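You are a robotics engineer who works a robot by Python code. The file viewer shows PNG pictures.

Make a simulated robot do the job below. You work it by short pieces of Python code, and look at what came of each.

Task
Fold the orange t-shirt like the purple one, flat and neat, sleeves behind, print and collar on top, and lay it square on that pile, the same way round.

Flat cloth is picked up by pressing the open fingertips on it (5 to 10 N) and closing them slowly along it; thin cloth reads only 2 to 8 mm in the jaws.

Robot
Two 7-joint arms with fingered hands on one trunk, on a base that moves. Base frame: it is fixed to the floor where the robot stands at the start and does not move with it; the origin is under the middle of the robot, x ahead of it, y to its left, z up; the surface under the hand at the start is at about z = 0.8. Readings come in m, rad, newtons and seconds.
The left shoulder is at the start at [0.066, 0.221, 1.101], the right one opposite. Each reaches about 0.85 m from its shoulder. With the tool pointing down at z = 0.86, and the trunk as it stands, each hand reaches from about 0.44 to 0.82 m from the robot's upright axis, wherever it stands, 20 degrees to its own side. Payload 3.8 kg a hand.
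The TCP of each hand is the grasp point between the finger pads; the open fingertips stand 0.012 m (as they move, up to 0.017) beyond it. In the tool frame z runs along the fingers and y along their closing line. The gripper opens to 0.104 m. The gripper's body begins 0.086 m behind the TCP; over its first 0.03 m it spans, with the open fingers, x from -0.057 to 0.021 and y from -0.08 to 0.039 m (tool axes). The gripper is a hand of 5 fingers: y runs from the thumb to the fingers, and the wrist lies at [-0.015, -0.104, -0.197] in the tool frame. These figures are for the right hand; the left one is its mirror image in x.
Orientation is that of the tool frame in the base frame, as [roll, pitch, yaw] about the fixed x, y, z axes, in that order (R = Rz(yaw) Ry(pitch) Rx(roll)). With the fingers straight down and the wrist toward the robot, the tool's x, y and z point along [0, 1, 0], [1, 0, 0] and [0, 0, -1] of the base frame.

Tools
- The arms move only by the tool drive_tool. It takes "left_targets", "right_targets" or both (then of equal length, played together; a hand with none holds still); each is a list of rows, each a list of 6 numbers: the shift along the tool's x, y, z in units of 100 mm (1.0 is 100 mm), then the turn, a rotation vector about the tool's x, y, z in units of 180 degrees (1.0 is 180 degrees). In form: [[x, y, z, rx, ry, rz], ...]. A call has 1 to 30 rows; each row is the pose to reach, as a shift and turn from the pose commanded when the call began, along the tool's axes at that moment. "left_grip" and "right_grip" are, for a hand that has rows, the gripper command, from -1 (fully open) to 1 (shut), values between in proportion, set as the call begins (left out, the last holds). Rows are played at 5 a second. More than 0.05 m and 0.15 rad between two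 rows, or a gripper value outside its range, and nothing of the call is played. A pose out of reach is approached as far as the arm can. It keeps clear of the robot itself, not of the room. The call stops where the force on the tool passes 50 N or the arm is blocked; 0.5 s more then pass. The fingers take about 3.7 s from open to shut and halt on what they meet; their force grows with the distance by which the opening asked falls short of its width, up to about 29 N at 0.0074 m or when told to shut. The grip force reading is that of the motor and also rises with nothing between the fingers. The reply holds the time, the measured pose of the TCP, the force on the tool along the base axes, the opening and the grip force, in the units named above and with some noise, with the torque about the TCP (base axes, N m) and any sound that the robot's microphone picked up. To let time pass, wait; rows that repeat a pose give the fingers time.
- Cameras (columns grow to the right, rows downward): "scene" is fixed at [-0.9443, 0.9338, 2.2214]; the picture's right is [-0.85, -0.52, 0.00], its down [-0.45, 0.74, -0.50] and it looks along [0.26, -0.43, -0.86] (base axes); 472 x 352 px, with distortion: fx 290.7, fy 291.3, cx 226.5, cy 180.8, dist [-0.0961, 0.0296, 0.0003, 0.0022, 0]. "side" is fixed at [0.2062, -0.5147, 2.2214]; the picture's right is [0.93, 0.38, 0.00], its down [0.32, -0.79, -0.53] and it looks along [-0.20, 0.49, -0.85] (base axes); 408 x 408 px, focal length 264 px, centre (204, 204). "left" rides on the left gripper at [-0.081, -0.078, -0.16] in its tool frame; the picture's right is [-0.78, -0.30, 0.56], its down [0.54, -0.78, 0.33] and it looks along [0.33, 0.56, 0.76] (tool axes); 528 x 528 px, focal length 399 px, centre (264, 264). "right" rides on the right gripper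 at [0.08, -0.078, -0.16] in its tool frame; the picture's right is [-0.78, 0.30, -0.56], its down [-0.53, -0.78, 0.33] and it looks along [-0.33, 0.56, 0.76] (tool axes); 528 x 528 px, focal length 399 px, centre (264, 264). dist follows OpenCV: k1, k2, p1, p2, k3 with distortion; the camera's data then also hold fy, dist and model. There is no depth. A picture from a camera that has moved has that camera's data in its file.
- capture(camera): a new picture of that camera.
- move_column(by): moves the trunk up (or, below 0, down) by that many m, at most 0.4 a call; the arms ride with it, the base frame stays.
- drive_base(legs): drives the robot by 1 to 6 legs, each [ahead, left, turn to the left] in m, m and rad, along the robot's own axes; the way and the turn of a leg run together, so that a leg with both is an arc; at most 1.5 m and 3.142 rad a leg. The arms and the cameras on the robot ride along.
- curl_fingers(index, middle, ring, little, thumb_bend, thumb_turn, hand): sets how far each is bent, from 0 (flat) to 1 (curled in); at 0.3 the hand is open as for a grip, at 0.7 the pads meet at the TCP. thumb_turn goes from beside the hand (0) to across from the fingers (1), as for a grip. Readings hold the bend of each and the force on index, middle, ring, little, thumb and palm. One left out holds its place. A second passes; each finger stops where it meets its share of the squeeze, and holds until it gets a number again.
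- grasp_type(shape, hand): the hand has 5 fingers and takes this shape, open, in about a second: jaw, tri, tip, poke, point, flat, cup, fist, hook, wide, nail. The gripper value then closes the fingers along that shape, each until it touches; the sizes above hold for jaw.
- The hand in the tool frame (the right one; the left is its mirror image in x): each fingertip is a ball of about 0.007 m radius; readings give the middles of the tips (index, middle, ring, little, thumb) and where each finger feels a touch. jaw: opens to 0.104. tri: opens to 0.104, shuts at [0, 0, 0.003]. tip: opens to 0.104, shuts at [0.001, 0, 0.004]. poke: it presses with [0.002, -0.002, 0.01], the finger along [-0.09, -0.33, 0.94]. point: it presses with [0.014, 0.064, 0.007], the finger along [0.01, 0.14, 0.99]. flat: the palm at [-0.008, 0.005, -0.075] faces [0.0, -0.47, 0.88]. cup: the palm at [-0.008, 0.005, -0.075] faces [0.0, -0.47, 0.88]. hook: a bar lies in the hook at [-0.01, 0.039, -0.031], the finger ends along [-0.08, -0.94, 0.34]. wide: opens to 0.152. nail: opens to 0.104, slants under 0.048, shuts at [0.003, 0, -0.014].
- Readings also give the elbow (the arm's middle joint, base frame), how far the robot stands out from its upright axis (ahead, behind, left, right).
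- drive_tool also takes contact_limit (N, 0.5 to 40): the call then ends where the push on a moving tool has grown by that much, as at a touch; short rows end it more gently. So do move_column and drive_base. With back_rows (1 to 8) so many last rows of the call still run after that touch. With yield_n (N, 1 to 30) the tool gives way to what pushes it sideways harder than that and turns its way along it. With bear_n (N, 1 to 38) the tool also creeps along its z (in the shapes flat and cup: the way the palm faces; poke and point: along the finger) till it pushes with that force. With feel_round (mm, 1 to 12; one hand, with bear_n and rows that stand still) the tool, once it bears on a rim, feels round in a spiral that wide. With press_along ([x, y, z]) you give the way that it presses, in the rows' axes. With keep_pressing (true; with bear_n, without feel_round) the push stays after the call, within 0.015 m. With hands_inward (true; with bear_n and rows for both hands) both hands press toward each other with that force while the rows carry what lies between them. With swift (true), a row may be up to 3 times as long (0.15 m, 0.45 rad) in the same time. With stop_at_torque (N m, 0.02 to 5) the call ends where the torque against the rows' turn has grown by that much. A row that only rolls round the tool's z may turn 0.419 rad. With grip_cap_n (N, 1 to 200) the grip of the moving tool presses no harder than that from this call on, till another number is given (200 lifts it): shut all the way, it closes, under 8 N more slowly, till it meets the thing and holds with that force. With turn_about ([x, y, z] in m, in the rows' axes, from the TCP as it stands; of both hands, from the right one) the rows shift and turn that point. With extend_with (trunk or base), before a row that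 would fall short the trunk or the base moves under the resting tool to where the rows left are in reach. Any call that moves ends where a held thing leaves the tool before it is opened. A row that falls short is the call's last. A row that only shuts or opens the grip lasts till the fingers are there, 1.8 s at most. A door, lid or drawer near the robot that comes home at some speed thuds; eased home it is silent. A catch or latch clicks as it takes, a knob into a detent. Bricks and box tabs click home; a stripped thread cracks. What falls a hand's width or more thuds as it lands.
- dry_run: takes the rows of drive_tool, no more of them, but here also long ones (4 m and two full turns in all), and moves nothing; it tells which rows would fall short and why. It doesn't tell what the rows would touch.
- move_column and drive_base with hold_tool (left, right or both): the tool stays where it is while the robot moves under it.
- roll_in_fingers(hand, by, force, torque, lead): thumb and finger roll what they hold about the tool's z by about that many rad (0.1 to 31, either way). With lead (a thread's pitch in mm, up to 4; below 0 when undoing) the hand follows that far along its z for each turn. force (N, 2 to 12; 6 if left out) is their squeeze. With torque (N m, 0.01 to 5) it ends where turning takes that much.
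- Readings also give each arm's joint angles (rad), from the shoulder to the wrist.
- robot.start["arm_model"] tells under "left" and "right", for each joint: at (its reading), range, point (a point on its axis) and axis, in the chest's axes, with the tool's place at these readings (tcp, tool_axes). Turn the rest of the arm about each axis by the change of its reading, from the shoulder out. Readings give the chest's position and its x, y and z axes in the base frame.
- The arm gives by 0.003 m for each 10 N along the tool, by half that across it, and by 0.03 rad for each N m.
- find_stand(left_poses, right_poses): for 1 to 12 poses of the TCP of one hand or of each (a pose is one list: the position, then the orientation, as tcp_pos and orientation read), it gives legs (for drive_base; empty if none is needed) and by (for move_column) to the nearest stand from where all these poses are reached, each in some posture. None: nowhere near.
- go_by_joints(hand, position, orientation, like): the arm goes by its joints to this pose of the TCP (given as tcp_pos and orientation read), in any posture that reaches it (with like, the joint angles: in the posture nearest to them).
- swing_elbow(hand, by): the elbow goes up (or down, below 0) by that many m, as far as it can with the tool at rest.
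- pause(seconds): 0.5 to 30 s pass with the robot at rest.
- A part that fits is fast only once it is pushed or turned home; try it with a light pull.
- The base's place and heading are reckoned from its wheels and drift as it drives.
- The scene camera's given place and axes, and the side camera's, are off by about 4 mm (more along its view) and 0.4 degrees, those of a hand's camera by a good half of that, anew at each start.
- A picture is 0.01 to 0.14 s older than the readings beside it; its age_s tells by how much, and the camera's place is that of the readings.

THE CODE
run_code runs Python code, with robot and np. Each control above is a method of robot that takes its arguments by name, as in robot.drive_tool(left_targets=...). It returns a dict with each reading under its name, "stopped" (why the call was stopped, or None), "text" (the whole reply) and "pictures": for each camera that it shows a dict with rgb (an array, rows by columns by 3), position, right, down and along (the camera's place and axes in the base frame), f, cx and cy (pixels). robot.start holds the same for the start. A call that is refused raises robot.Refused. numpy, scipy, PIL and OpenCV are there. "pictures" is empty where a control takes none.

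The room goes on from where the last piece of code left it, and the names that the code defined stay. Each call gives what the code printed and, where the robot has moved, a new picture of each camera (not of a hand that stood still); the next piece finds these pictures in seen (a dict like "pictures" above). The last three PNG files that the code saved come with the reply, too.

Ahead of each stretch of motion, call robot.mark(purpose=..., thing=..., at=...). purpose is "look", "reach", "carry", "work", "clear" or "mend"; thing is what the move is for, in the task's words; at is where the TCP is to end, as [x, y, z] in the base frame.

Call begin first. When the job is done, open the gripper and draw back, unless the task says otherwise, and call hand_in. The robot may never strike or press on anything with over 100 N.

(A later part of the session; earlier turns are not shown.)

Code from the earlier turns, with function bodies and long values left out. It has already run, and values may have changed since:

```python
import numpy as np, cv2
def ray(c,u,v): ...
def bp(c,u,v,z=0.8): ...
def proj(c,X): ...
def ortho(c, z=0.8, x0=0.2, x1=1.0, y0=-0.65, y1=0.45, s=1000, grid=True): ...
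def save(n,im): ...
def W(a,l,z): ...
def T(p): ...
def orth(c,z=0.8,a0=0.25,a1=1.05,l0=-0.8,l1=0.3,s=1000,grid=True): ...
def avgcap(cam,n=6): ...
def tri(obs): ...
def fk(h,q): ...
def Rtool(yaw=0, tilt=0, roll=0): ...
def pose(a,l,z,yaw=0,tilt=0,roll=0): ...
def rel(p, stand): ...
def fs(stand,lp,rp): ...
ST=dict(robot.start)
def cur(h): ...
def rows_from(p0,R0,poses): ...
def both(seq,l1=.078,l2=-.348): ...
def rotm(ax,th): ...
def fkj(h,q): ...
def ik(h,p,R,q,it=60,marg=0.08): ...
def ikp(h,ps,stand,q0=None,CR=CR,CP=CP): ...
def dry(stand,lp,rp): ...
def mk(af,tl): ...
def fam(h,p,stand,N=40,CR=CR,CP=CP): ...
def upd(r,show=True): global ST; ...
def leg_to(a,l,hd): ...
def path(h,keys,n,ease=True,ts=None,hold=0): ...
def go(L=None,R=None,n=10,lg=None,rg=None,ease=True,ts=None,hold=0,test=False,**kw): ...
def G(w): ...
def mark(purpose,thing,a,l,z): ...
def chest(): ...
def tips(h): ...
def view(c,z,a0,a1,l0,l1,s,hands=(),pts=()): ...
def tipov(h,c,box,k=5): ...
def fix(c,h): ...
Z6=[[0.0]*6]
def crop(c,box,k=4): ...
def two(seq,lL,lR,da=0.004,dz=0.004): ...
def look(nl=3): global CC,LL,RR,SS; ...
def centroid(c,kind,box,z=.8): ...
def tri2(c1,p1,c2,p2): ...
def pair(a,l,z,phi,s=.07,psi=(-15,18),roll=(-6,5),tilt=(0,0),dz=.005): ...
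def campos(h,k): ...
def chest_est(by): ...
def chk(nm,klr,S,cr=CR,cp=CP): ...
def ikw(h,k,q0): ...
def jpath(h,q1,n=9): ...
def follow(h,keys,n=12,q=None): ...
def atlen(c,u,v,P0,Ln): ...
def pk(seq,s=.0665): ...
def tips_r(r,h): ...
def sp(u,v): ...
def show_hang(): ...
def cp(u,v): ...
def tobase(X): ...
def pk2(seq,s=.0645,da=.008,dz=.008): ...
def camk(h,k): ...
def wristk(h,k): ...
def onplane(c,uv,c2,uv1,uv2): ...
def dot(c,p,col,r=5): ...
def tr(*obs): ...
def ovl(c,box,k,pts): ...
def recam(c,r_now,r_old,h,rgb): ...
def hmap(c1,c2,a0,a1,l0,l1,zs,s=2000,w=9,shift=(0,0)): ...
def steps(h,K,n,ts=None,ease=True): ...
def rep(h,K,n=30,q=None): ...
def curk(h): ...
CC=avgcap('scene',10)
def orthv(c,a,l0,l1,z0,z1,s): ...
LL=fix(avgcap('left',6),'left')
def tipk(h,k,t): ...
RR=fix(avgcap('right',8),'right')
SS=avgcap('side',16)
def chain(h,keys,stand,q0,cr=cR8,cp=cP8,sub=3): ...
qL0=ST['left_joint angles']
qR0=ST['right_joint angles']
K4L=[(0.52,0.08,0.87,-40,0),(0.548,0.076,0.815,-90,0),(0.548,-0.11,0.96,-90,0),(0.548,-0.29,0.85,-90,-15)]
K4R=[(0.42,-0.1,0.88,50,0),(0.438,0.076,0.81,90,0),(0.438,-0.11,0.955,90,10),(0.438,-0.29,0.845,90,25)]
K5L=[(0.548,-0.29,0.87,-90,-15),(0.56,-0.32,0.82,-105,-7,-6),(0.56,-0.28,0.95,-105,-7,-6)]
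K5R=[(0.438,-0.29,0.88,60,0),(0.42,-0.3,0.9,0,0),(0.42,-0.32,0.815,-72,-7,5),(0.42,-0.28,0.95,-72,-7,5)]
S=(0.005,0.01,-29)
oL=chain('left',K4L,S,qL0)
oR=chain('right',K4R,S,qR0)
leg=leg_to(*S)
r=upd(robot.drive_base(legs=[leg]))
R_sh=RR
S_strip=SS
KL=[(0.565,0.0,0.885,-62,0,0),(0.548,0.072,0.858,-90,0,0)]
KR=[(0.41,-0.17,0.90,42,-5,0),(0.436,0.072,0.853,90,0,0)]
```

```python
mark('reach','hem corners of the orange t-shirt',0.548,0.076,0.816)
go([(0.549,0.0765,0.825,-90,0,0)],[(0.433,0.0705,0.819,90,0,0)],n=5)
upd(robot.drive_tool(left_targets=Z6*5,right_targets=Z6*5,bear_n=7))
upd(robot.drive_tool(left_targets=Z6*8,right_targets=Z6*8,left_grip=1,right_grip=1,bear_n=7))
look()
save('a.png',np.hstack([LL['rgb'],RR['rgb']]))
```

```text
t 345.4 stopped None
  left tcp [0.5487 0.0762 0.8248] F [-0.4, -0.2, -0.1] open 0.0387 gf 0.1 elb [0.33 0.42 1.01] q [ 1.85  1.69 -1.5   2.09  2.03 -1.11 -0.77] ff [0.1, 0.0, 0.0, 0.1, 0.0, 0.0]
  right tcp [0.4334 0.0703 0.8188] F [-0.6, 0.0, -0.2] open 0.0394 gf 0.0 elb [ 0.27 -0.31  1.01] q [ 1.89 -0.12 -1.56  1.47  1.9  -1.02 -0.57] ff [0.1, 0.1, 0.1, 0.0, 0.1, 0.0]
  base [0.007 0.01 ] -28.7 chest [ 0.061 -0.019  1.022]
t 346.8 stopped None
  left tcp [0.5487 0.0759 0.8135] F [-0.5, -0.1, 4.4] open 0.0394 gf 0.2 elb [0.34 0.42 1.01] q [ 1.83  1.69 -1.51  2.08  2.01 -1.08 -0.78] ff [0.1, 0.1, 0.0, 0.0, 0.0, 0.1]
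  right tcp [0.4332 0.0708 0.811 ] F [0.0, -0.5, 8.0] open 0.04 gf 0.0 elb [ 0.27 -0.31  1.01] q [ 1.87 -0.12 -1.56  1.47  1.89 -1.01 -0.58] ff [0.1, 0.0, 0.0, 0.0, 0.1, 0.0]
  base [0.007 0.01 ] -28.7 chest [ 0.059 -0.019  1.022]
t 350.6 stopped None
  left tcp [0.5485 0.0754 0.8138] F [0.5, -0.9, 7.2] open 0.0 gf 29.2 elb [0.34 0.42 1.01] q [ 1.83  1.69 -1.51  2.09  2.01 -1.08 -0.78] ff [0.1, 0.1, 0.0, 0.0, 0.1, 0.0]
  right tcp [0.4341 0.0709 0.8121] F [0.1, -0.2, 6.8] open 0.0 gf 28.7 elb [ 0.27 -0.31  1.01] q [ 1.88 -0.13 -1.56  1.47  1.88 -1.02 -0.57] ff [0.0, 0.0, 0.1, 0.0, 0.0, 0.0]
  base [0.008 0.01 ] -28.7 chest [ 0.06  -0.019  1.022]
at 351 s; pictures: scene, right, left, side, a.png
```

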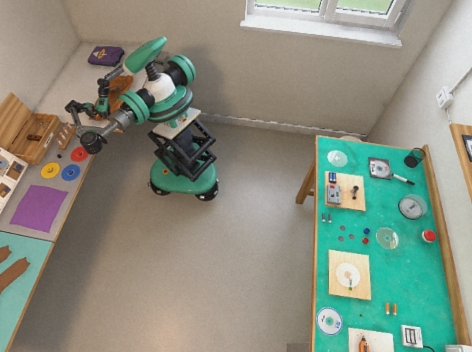

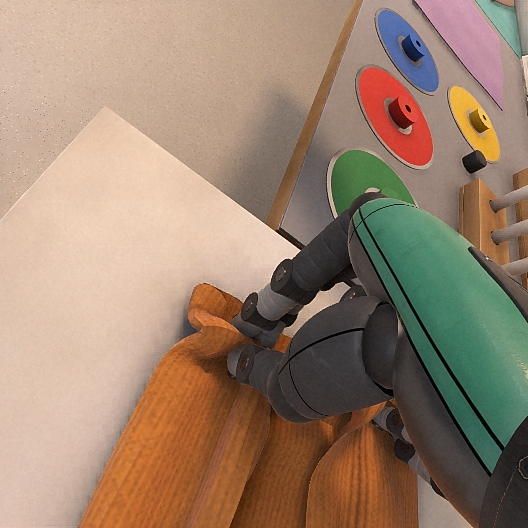

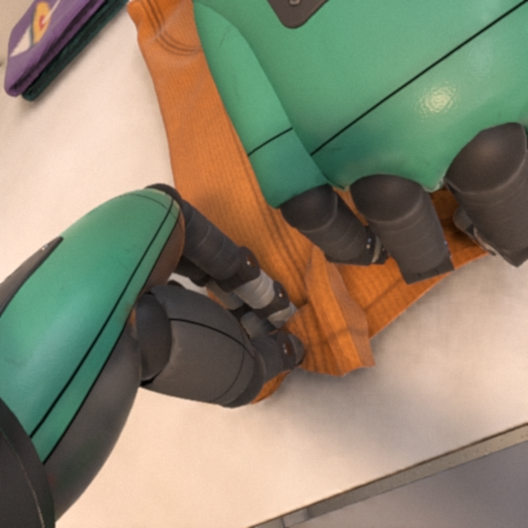

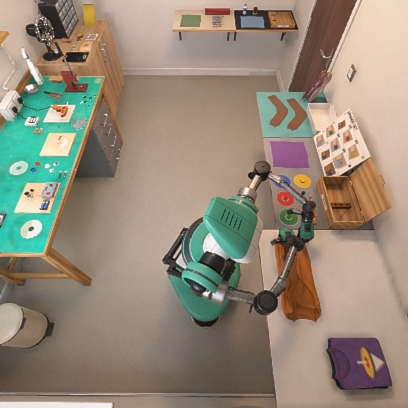

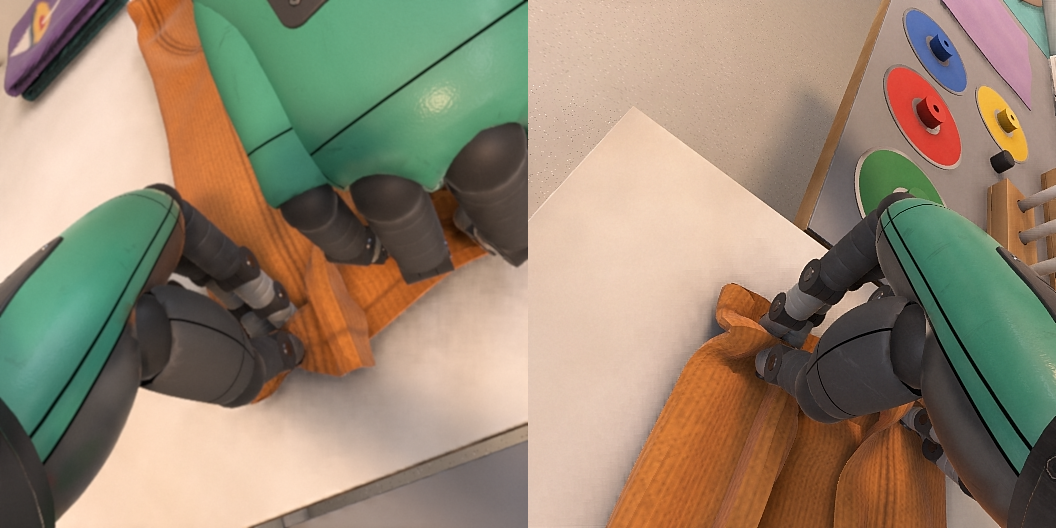

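```python
save('a.png',np.vstack([view(S_strip,0.805,0.36,0.64,-0.42,0.16,1800),view(SS,0.805,0.36,0.64,-0.42,0.16,1800)]))
save('b.png',np.hstack([crop(LL,(200,220,420,440),3),crop(RR,(130,230,350,450),3)]))
```

```text
at 351 s; pictures: a.png, b.png
```

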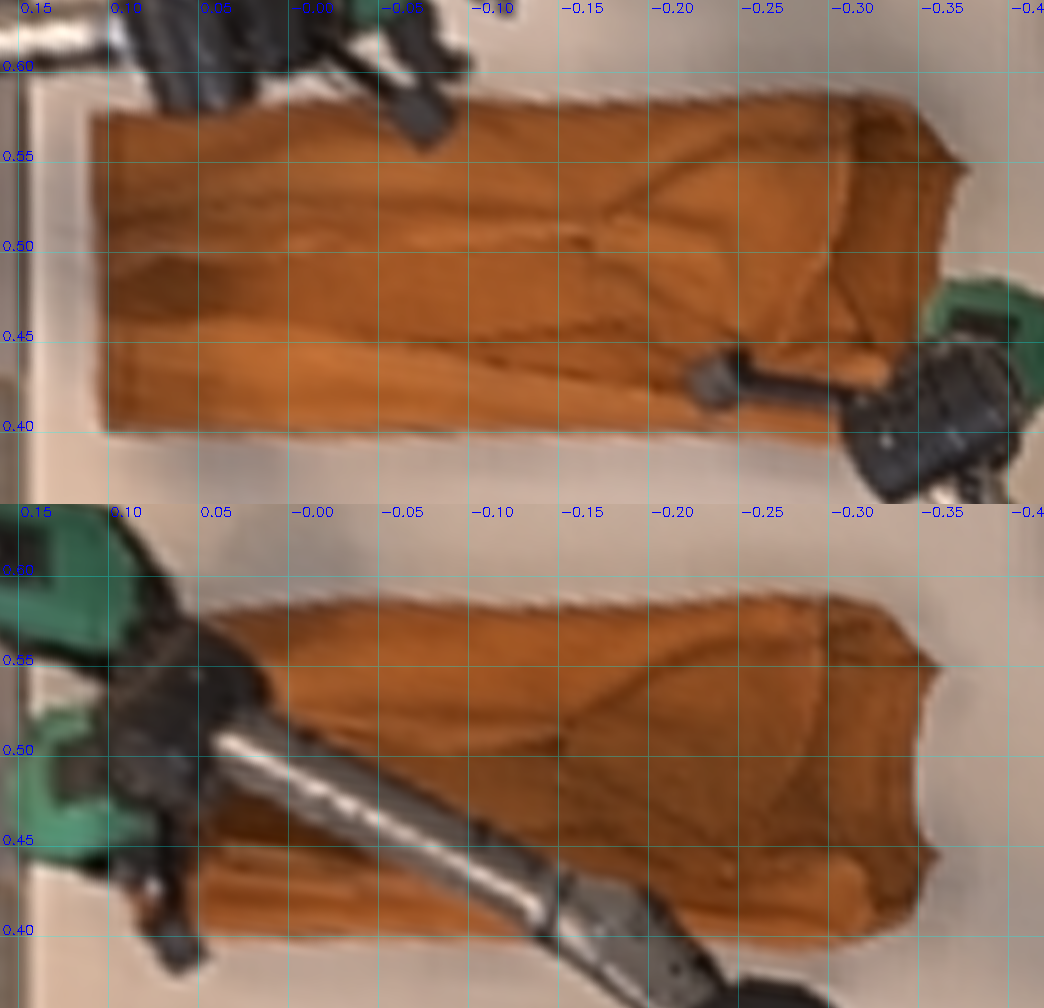

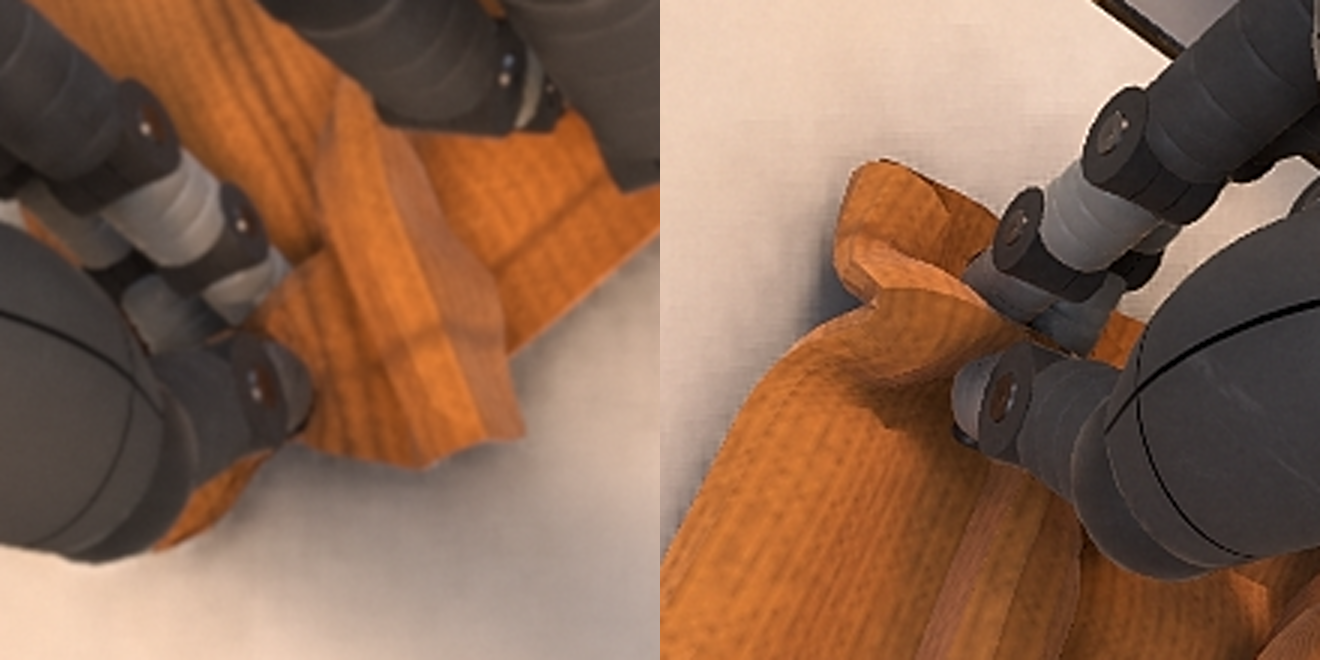

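```python
mark('work','fold the hem of the orange t-shirt up to the shoulders',0.549,-0.283,0.85)
KL=[(0.549,0.062,0.836,-90,0,0),(0.549,-0.01,0.905,-90,0,0)]
KR=[(0.433,0.056,0.831,90,0,0),(0.433,-0.016,0.90,90,3,0)]
go(KL,KR,n=9)
look()
save('a.png',np.hstack([LL['rgb'],RR['rgb']]))
save('b.png',np.hstack([crop(SS,(250,210,360,340),6),crop(CC,(70,50,180,150),6*1.3)[:780]]) if False else crop(SS,(250,210,360,340),6))
```

```text
t 352.9 stopped None
  left tcp [ 0.5499 -0.0097  0.9022] F [-0.7, -0.6, -0.4] open 0.0 gf 29.2 elb [0.4  0.37 1.02] q [ 1.93  1.41 -1.35  2.02  1.98 -1.22 -0.46] ff [0.0, 0.0, 0.0, 0.0, 0.0, 0.0]
  right tcp [ 0.4326 -0.0163  0.896 ] F [0.4, 0.1, -0.5] open 0.0 gf 29.0 elb [ 0.24 -0.38  1.03] q [ 1.93  0.13 -1.4   1.59  2.02 -1.17 -0.65] ff [0.0, 0.0, 0.0, 0.0, 0.0, 0.0]
  base [0.007 0.01 ] -28.7 chest [ 0.061 -0.019  1.023]
at 353 s; pictures: scene, right, left, side, a.png, b.png
```

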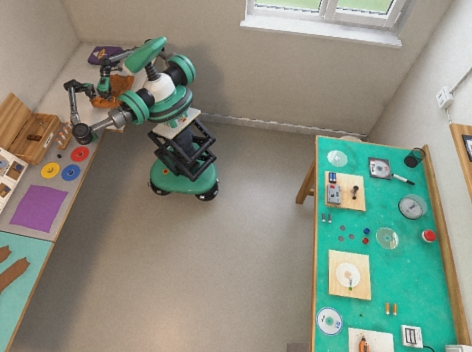

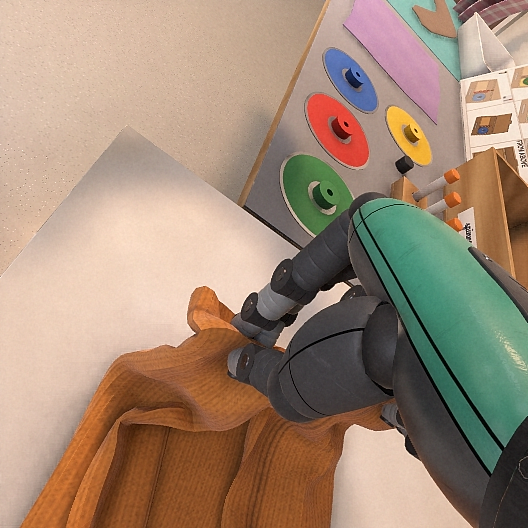

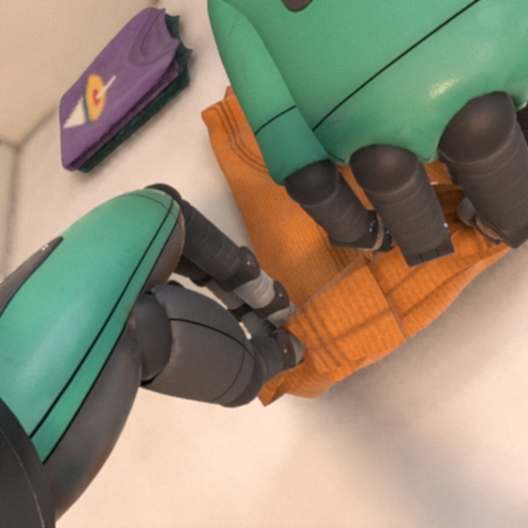

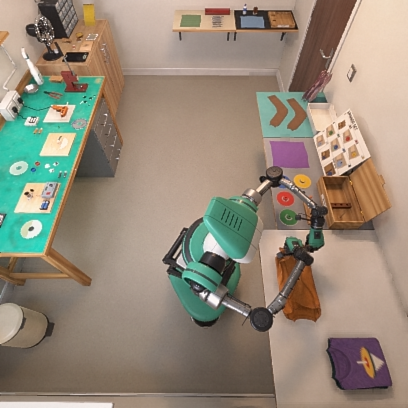

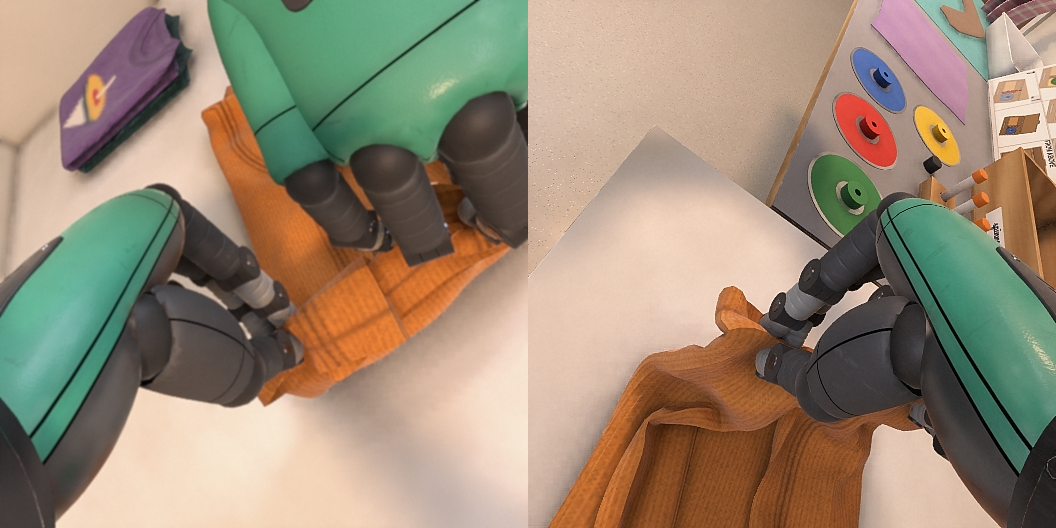

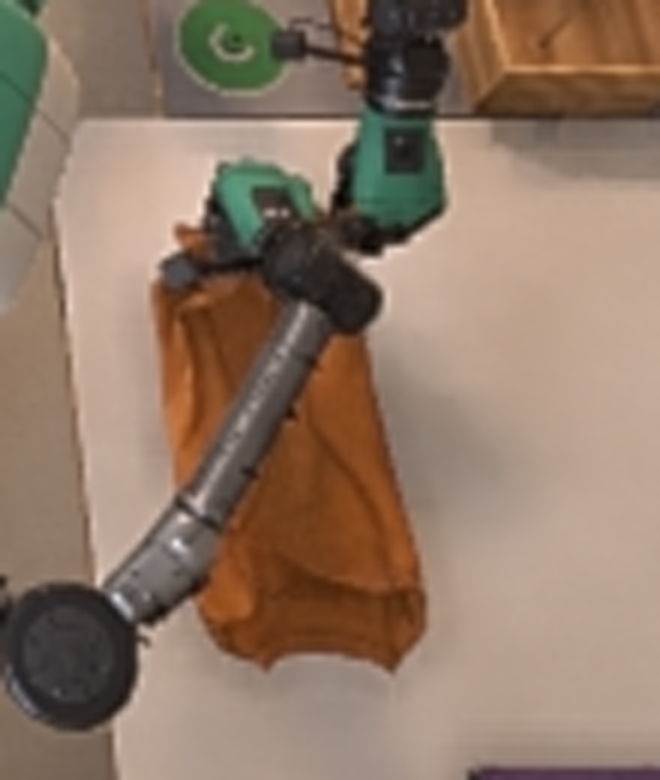

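```python
save('a.png',crop(RR,(0,250,420,528),2.6))
save('b.png',np.vstack([view(SS,0.81,0.34,0.64,-0.42,0.16,1800),view(CC,0.83,0.34,0.68,-0.42,0.16,1800)]))
save('c.png',crop(LL,(180,60,528,440),2.6))
R_m1,S_m1,L_m1=RR,SS,LL
```

```text
at 353 s; pictures: a.png, b.png, c.png
```

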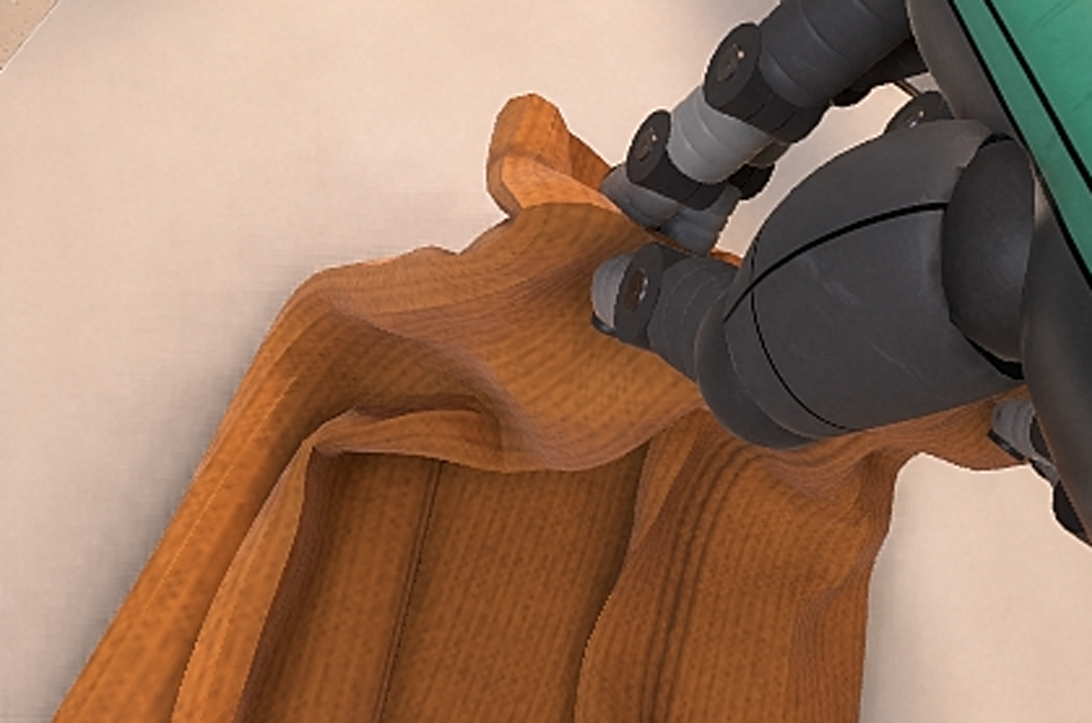

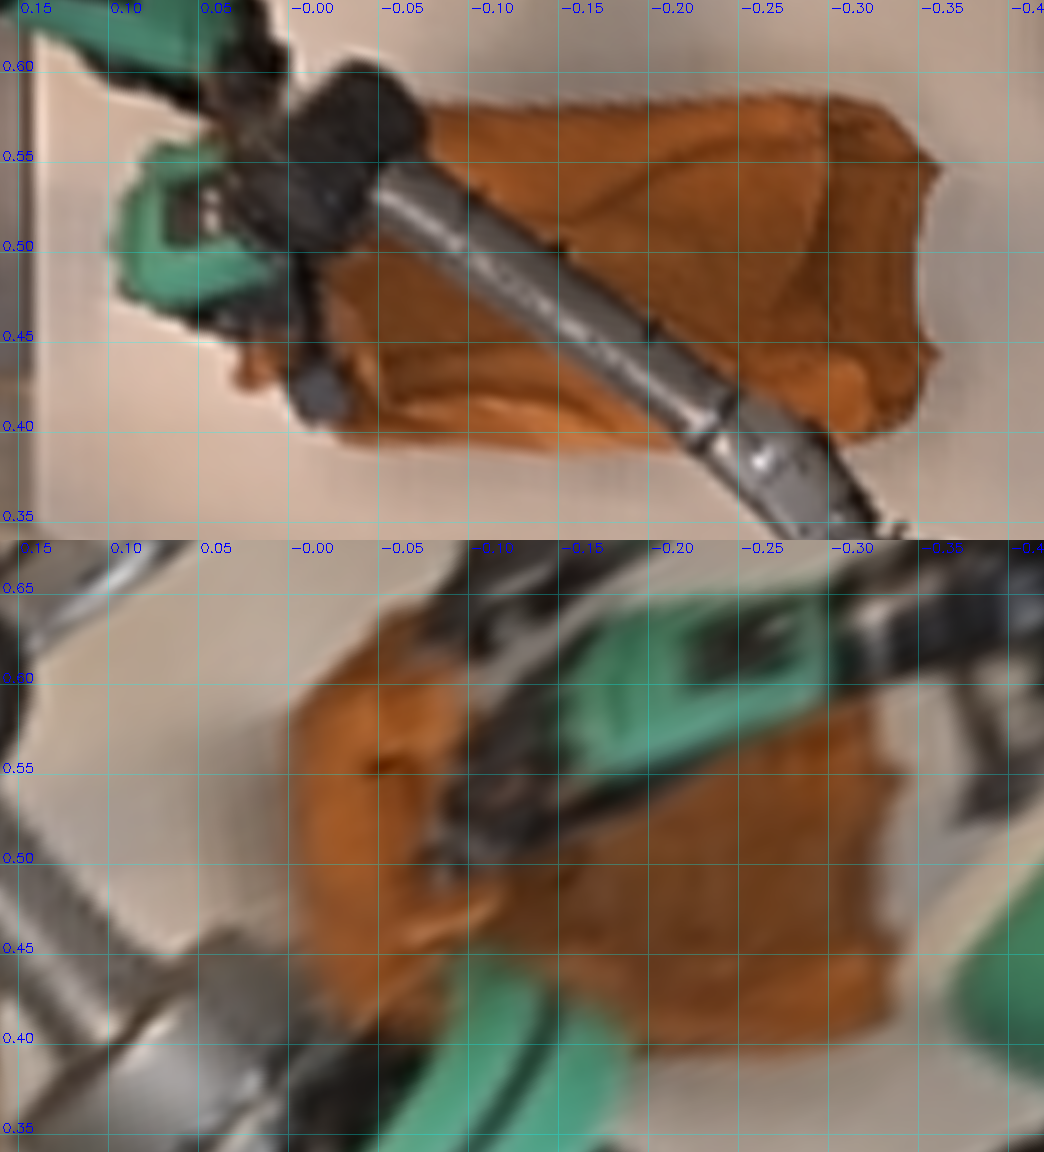

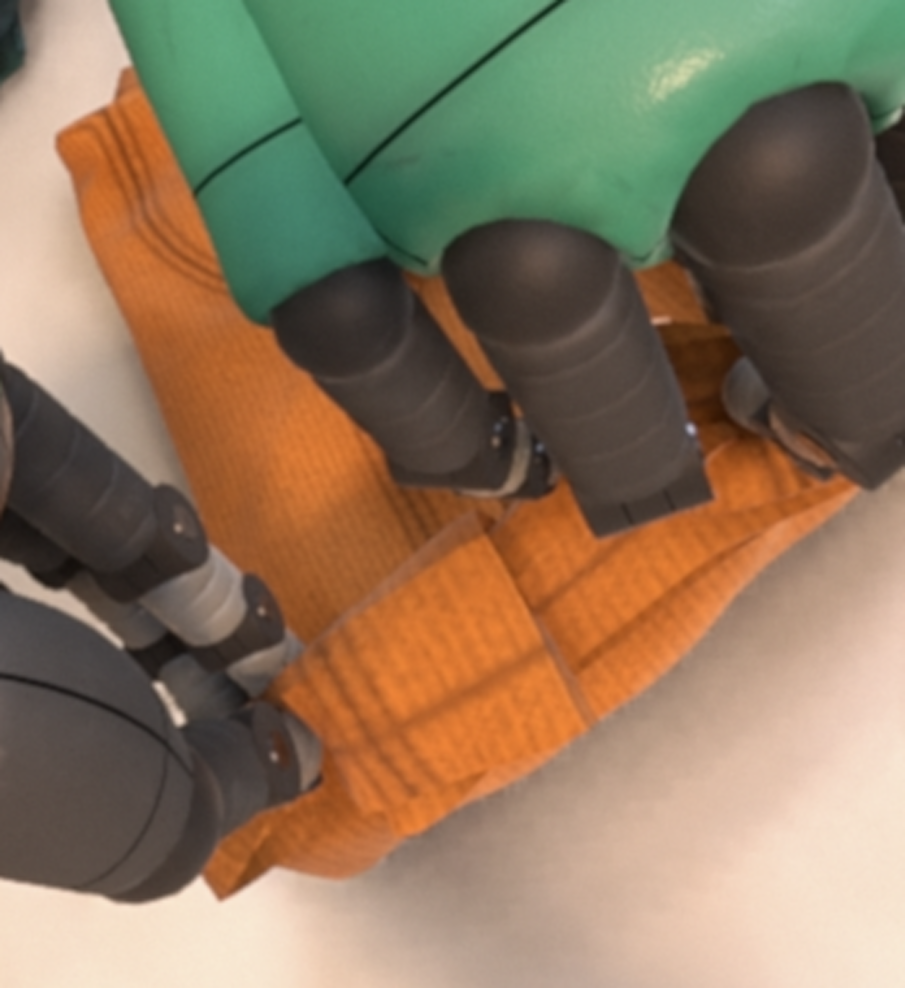

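```python
KL=[(0.549,-0.045,0.958,-90,-3,0),(0.549,-0.10,0.992,-90,-6,0)]
KR=[(0.433,-0.051,0.953,90,7,0),(0.433,-0.106,0.987,90,12,0)]
go(KL,KR,n=9)
look()
save('a.png',np.hstack([LL['rgb'],RR['rgb']]))
save('b.png',np.vstack([view(SS,0.81,0.34,0.64,-0.42,0.16,1800),view(CC,0.83,0.34,0.68,-0.42,0.16,1800)]))
```

```text
t 355.2 stopped None
  left tcp [ 0.5492 -0.1     0.9912] F [-0.7, -1.0, -0.4] open 0.0 gf 29.4 elb [0.47 0.27 1.06] q [ 2.13  0.97 -1.33  1.74  1.92 -1.45 -0.22] ff [0.0, 0.0, 0.0, 0.0, 0.0, 0.0]
  right tcp [ 0.4332 -0.1066  0.9867] F [0.4, 0.4, -0.5] open 0.0 gf 28.7 elb [ 0.2  -0.43  1.03] q [ 1.93  0.34 -1.19  1.55  2.21 -1.36 -0.78] ff [0.0, 0.1, 0.0, 0.0, 0.1, 0.0]
  base [0.007 0.01 ] -28.7 chest [ 0.061 -0.019  1.022]
at 355 s; pictures: scene, right, left, side, a.png, b.png
```

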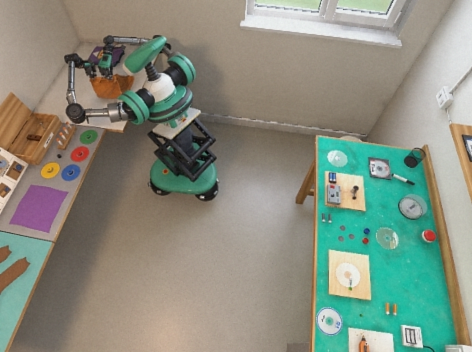

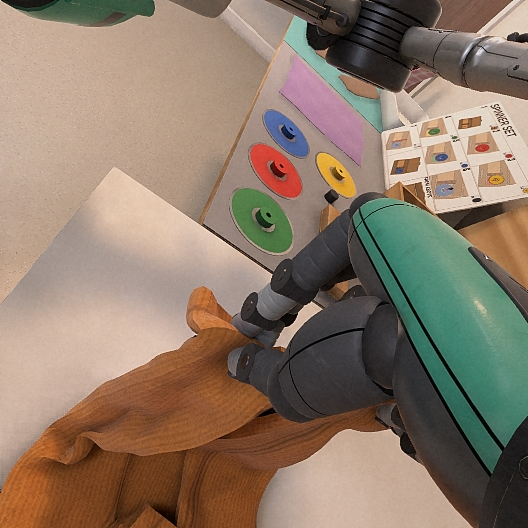

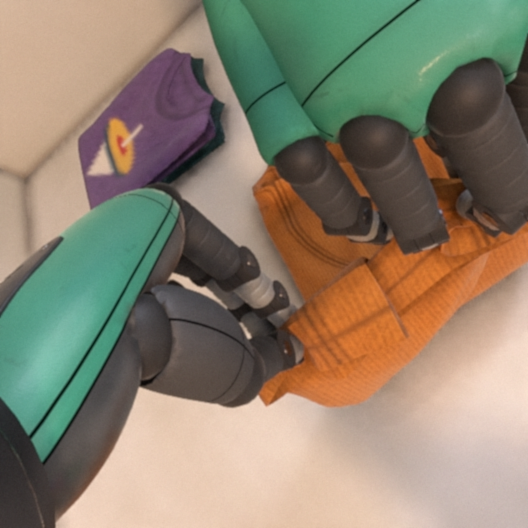

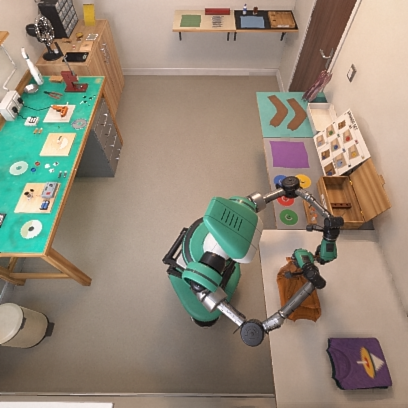

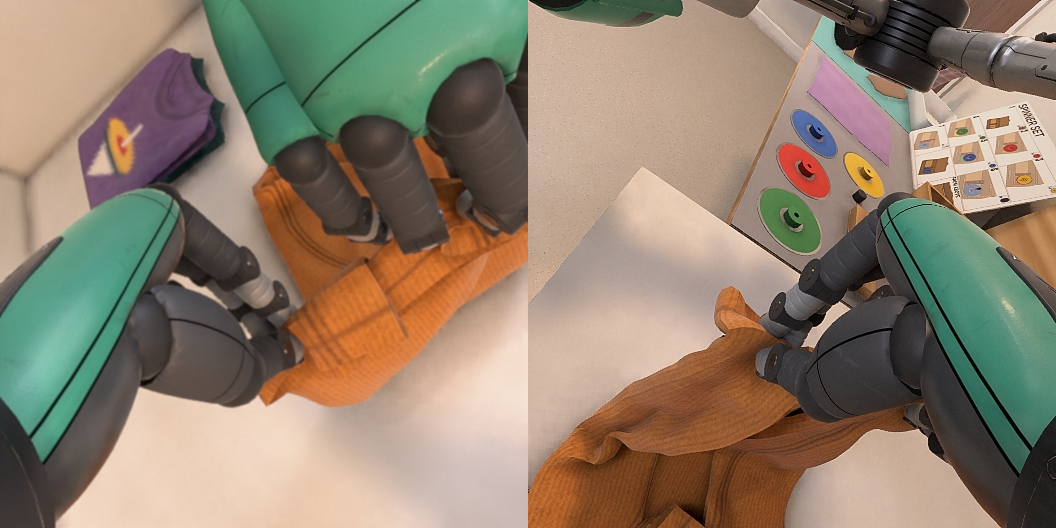

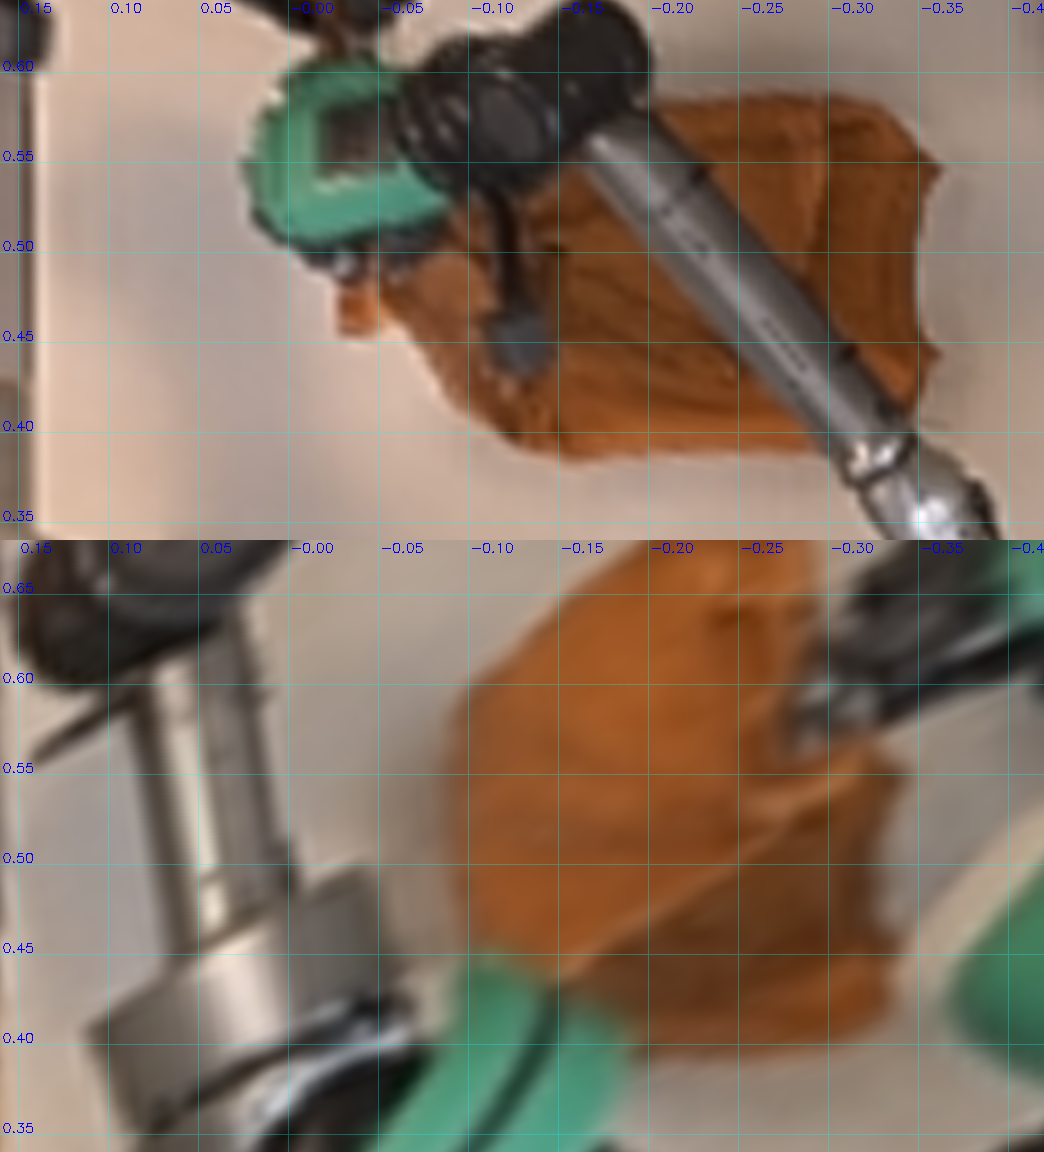

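```python
im=crop(RR,(0,280,420,528),2.6)
save('a.png',np.clip((im/255.)**0.75*255*1.1,0,255).astype('u1'))
save('c.png',crop(SS,(260,235,345,330),10))
R_m2,S_m2,L_m2=RR,SS,LL
```

```text
at 355 s; pictures: a.png, c.png
```

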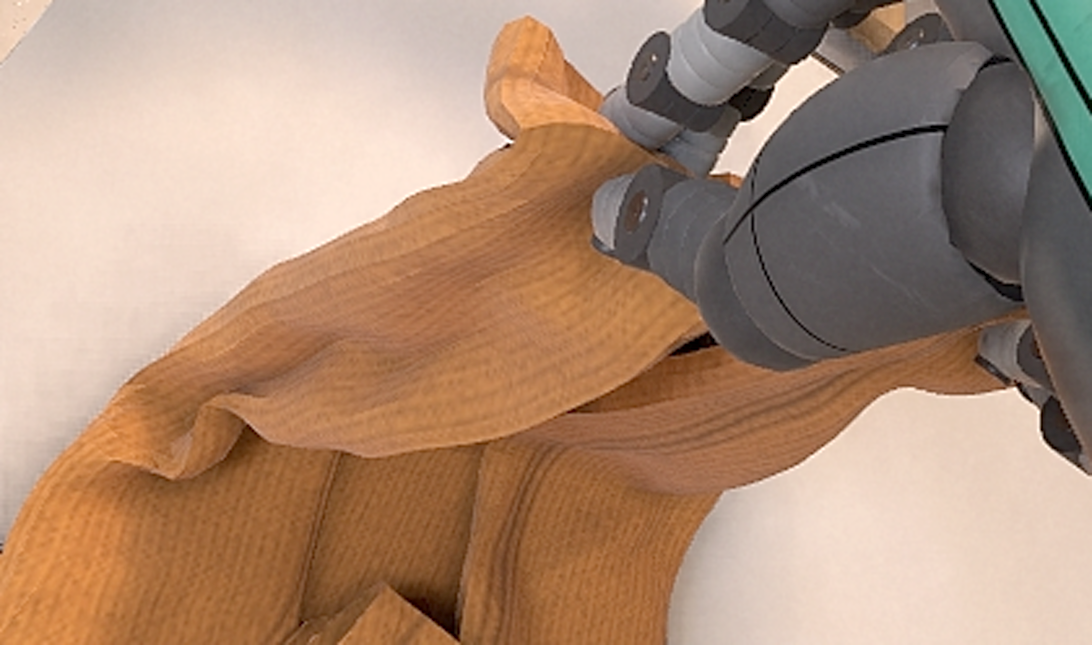

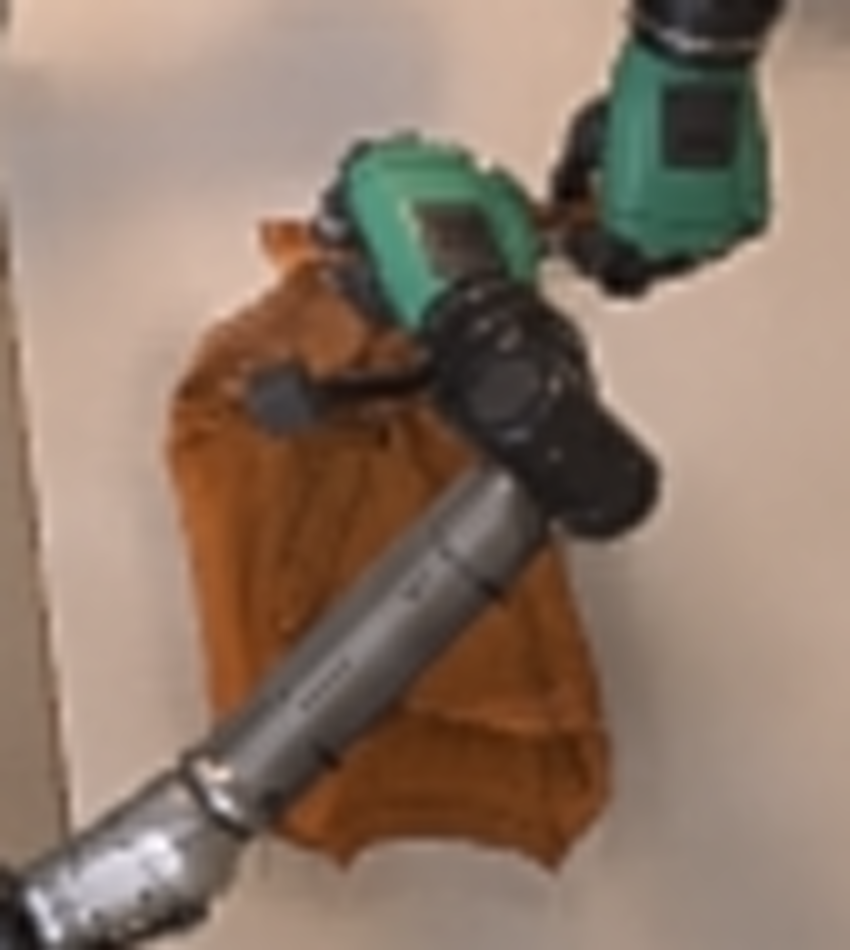

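```python
KL=[(0.549,-0.158,0.965,-90,-11,0),(0.549,-0.218,0.908,-90,-16,0),(0.549,-0.274,0.852,-90,-20,0)]
KR=[(0.433,-0.164,0.96,90,17,0),(0.433,-0.224,0.903,90,22,0),(0.433,-0.28,0.847,90,25,0)]
rep('left',KL);rep('right',KR)
go(KL,KR,n=15)
look()
save('a.png',np.hstack([LL['rgb'],RR['rgb']]))
save('b.png',np.vstack([view(SS,0.815,0.34,0.64,-0.44,0.0,2200)]))
```

```text
left [ 2.    0.31 -1.56  1.2   1.71 -1.36 -0.17] 0.0001 elb [0.48 0.07 1.04] wr [ 0.56 -0.24  1.07] cam [ 0.47 -0.26  1.03]
right [ 1.54  0.65 -1.13  1.39  2.32 -1.51 -1.35] 0.0001 elb [ 0.12 -0.48  0.94] wr [ 0.45 -0.46  0.98] cam [ 0.35 -0.42  0.96]
t 358.9 stopped None
  left tcp [ 0.549  -0.2735  0.8506] F [-0.6, -1.1, -0.1] open 0.0 gf 28.5 elb [0.48 0.07 1.04] q [ 2.    0.31 -1.56  1.21  1.7  -1.36 -0.17] ff [0.0, 0.0, 0.0, 0.0, 0.0, 0.0]
  right tcp [ 0.4346 -0.2796  0.8461] F [0.1, 0.2, 0.0] open 0.0 gf 28.9 elb [ 0.12 -0.48  0.94] q [ 1.54  0.65 -1.14  1.39  2.33 -1.51 -1.36] ff [0.1, 0.0, 0.1, 0.0, 0.0, 0.0]
  base [0.008 0.01 ] -28.7 chest [ 0.061 -0.019  1.022]
at 364 s; pictures: scene, right, left, side, a.png, b.png
```

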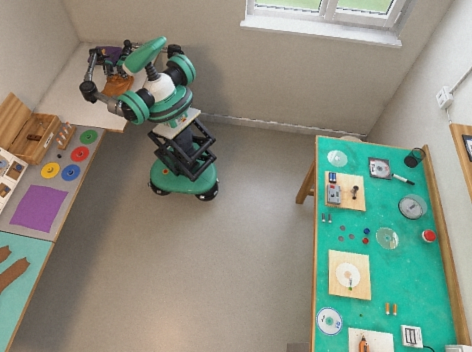

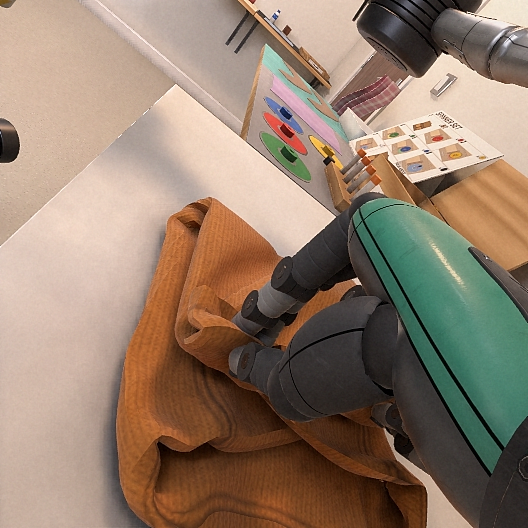

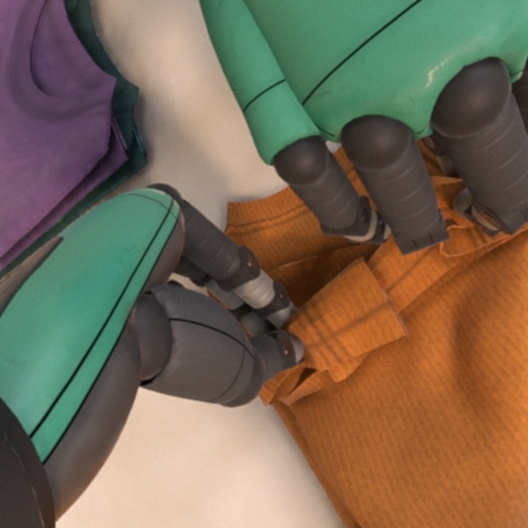

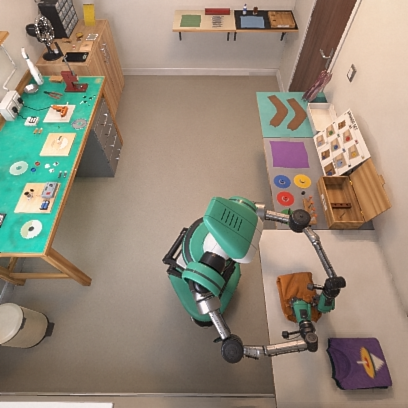

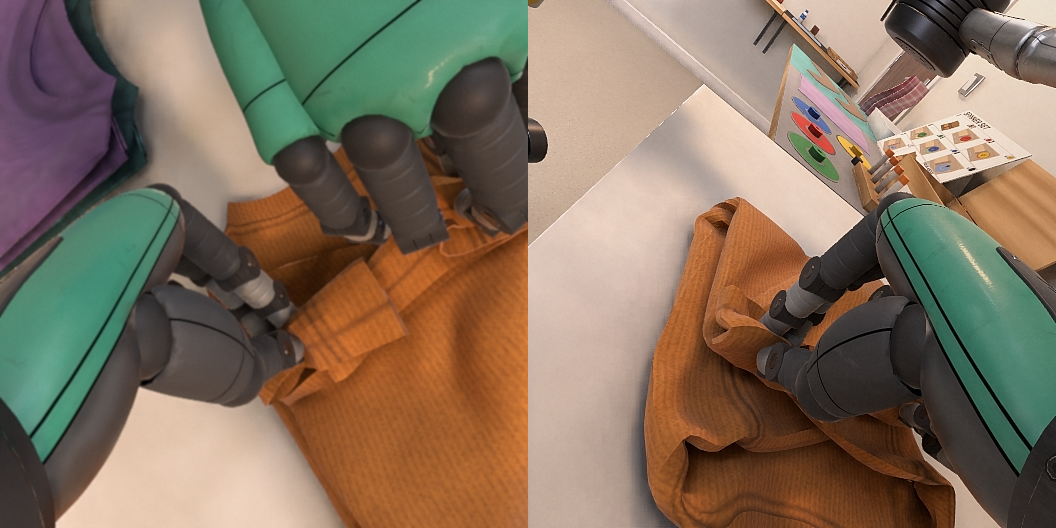

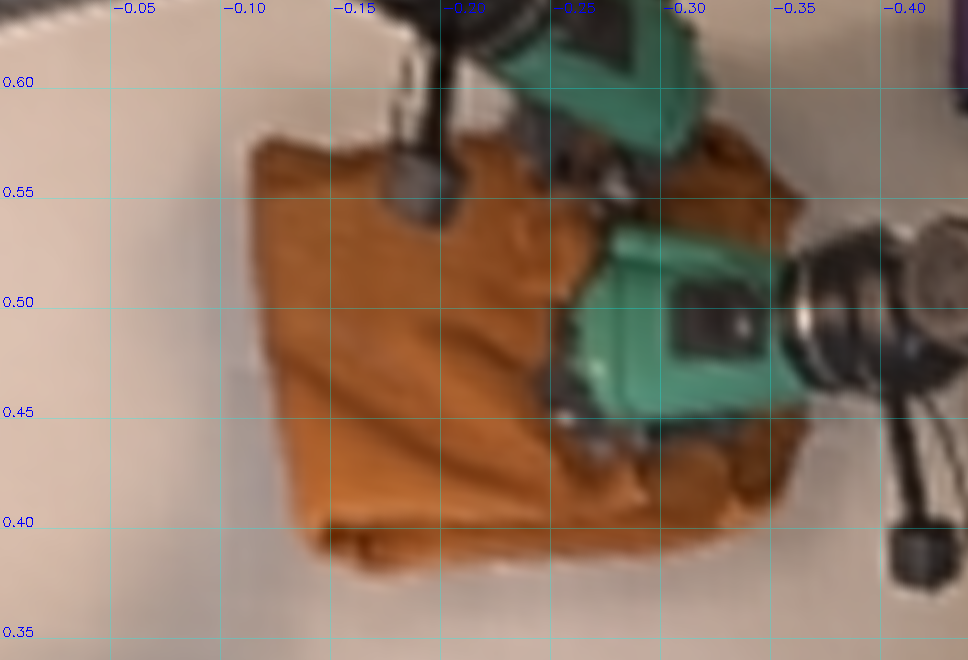

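```python
im=crop(RR,(100,170,440,528),2.8)
save('a.png',np.clip((im/255.)**0.75*255*1.1,0,255).astype('u1'))
save('b.png',np.hstack([view(RR,0.80,0.34,0.62,-0.40,-0.05,1600),view(RR,0.83,0.34,0.62,-0.40,-0.05,1600)]))
save('c.png',np.hstack([crop(SS,(268,262,330,332),10),cv2.resize(crop(CC,(92,55,146,105),10),(756,700))]))
print(RR['position'],T(np.array(RR['position'])))
```

```text
[ 0.4831958  -0.25648295  0.95821939] [ 0.35339093 -0.41758416  0.95821939]
at 364 s; pictures: a.png, b.png, c.png
```

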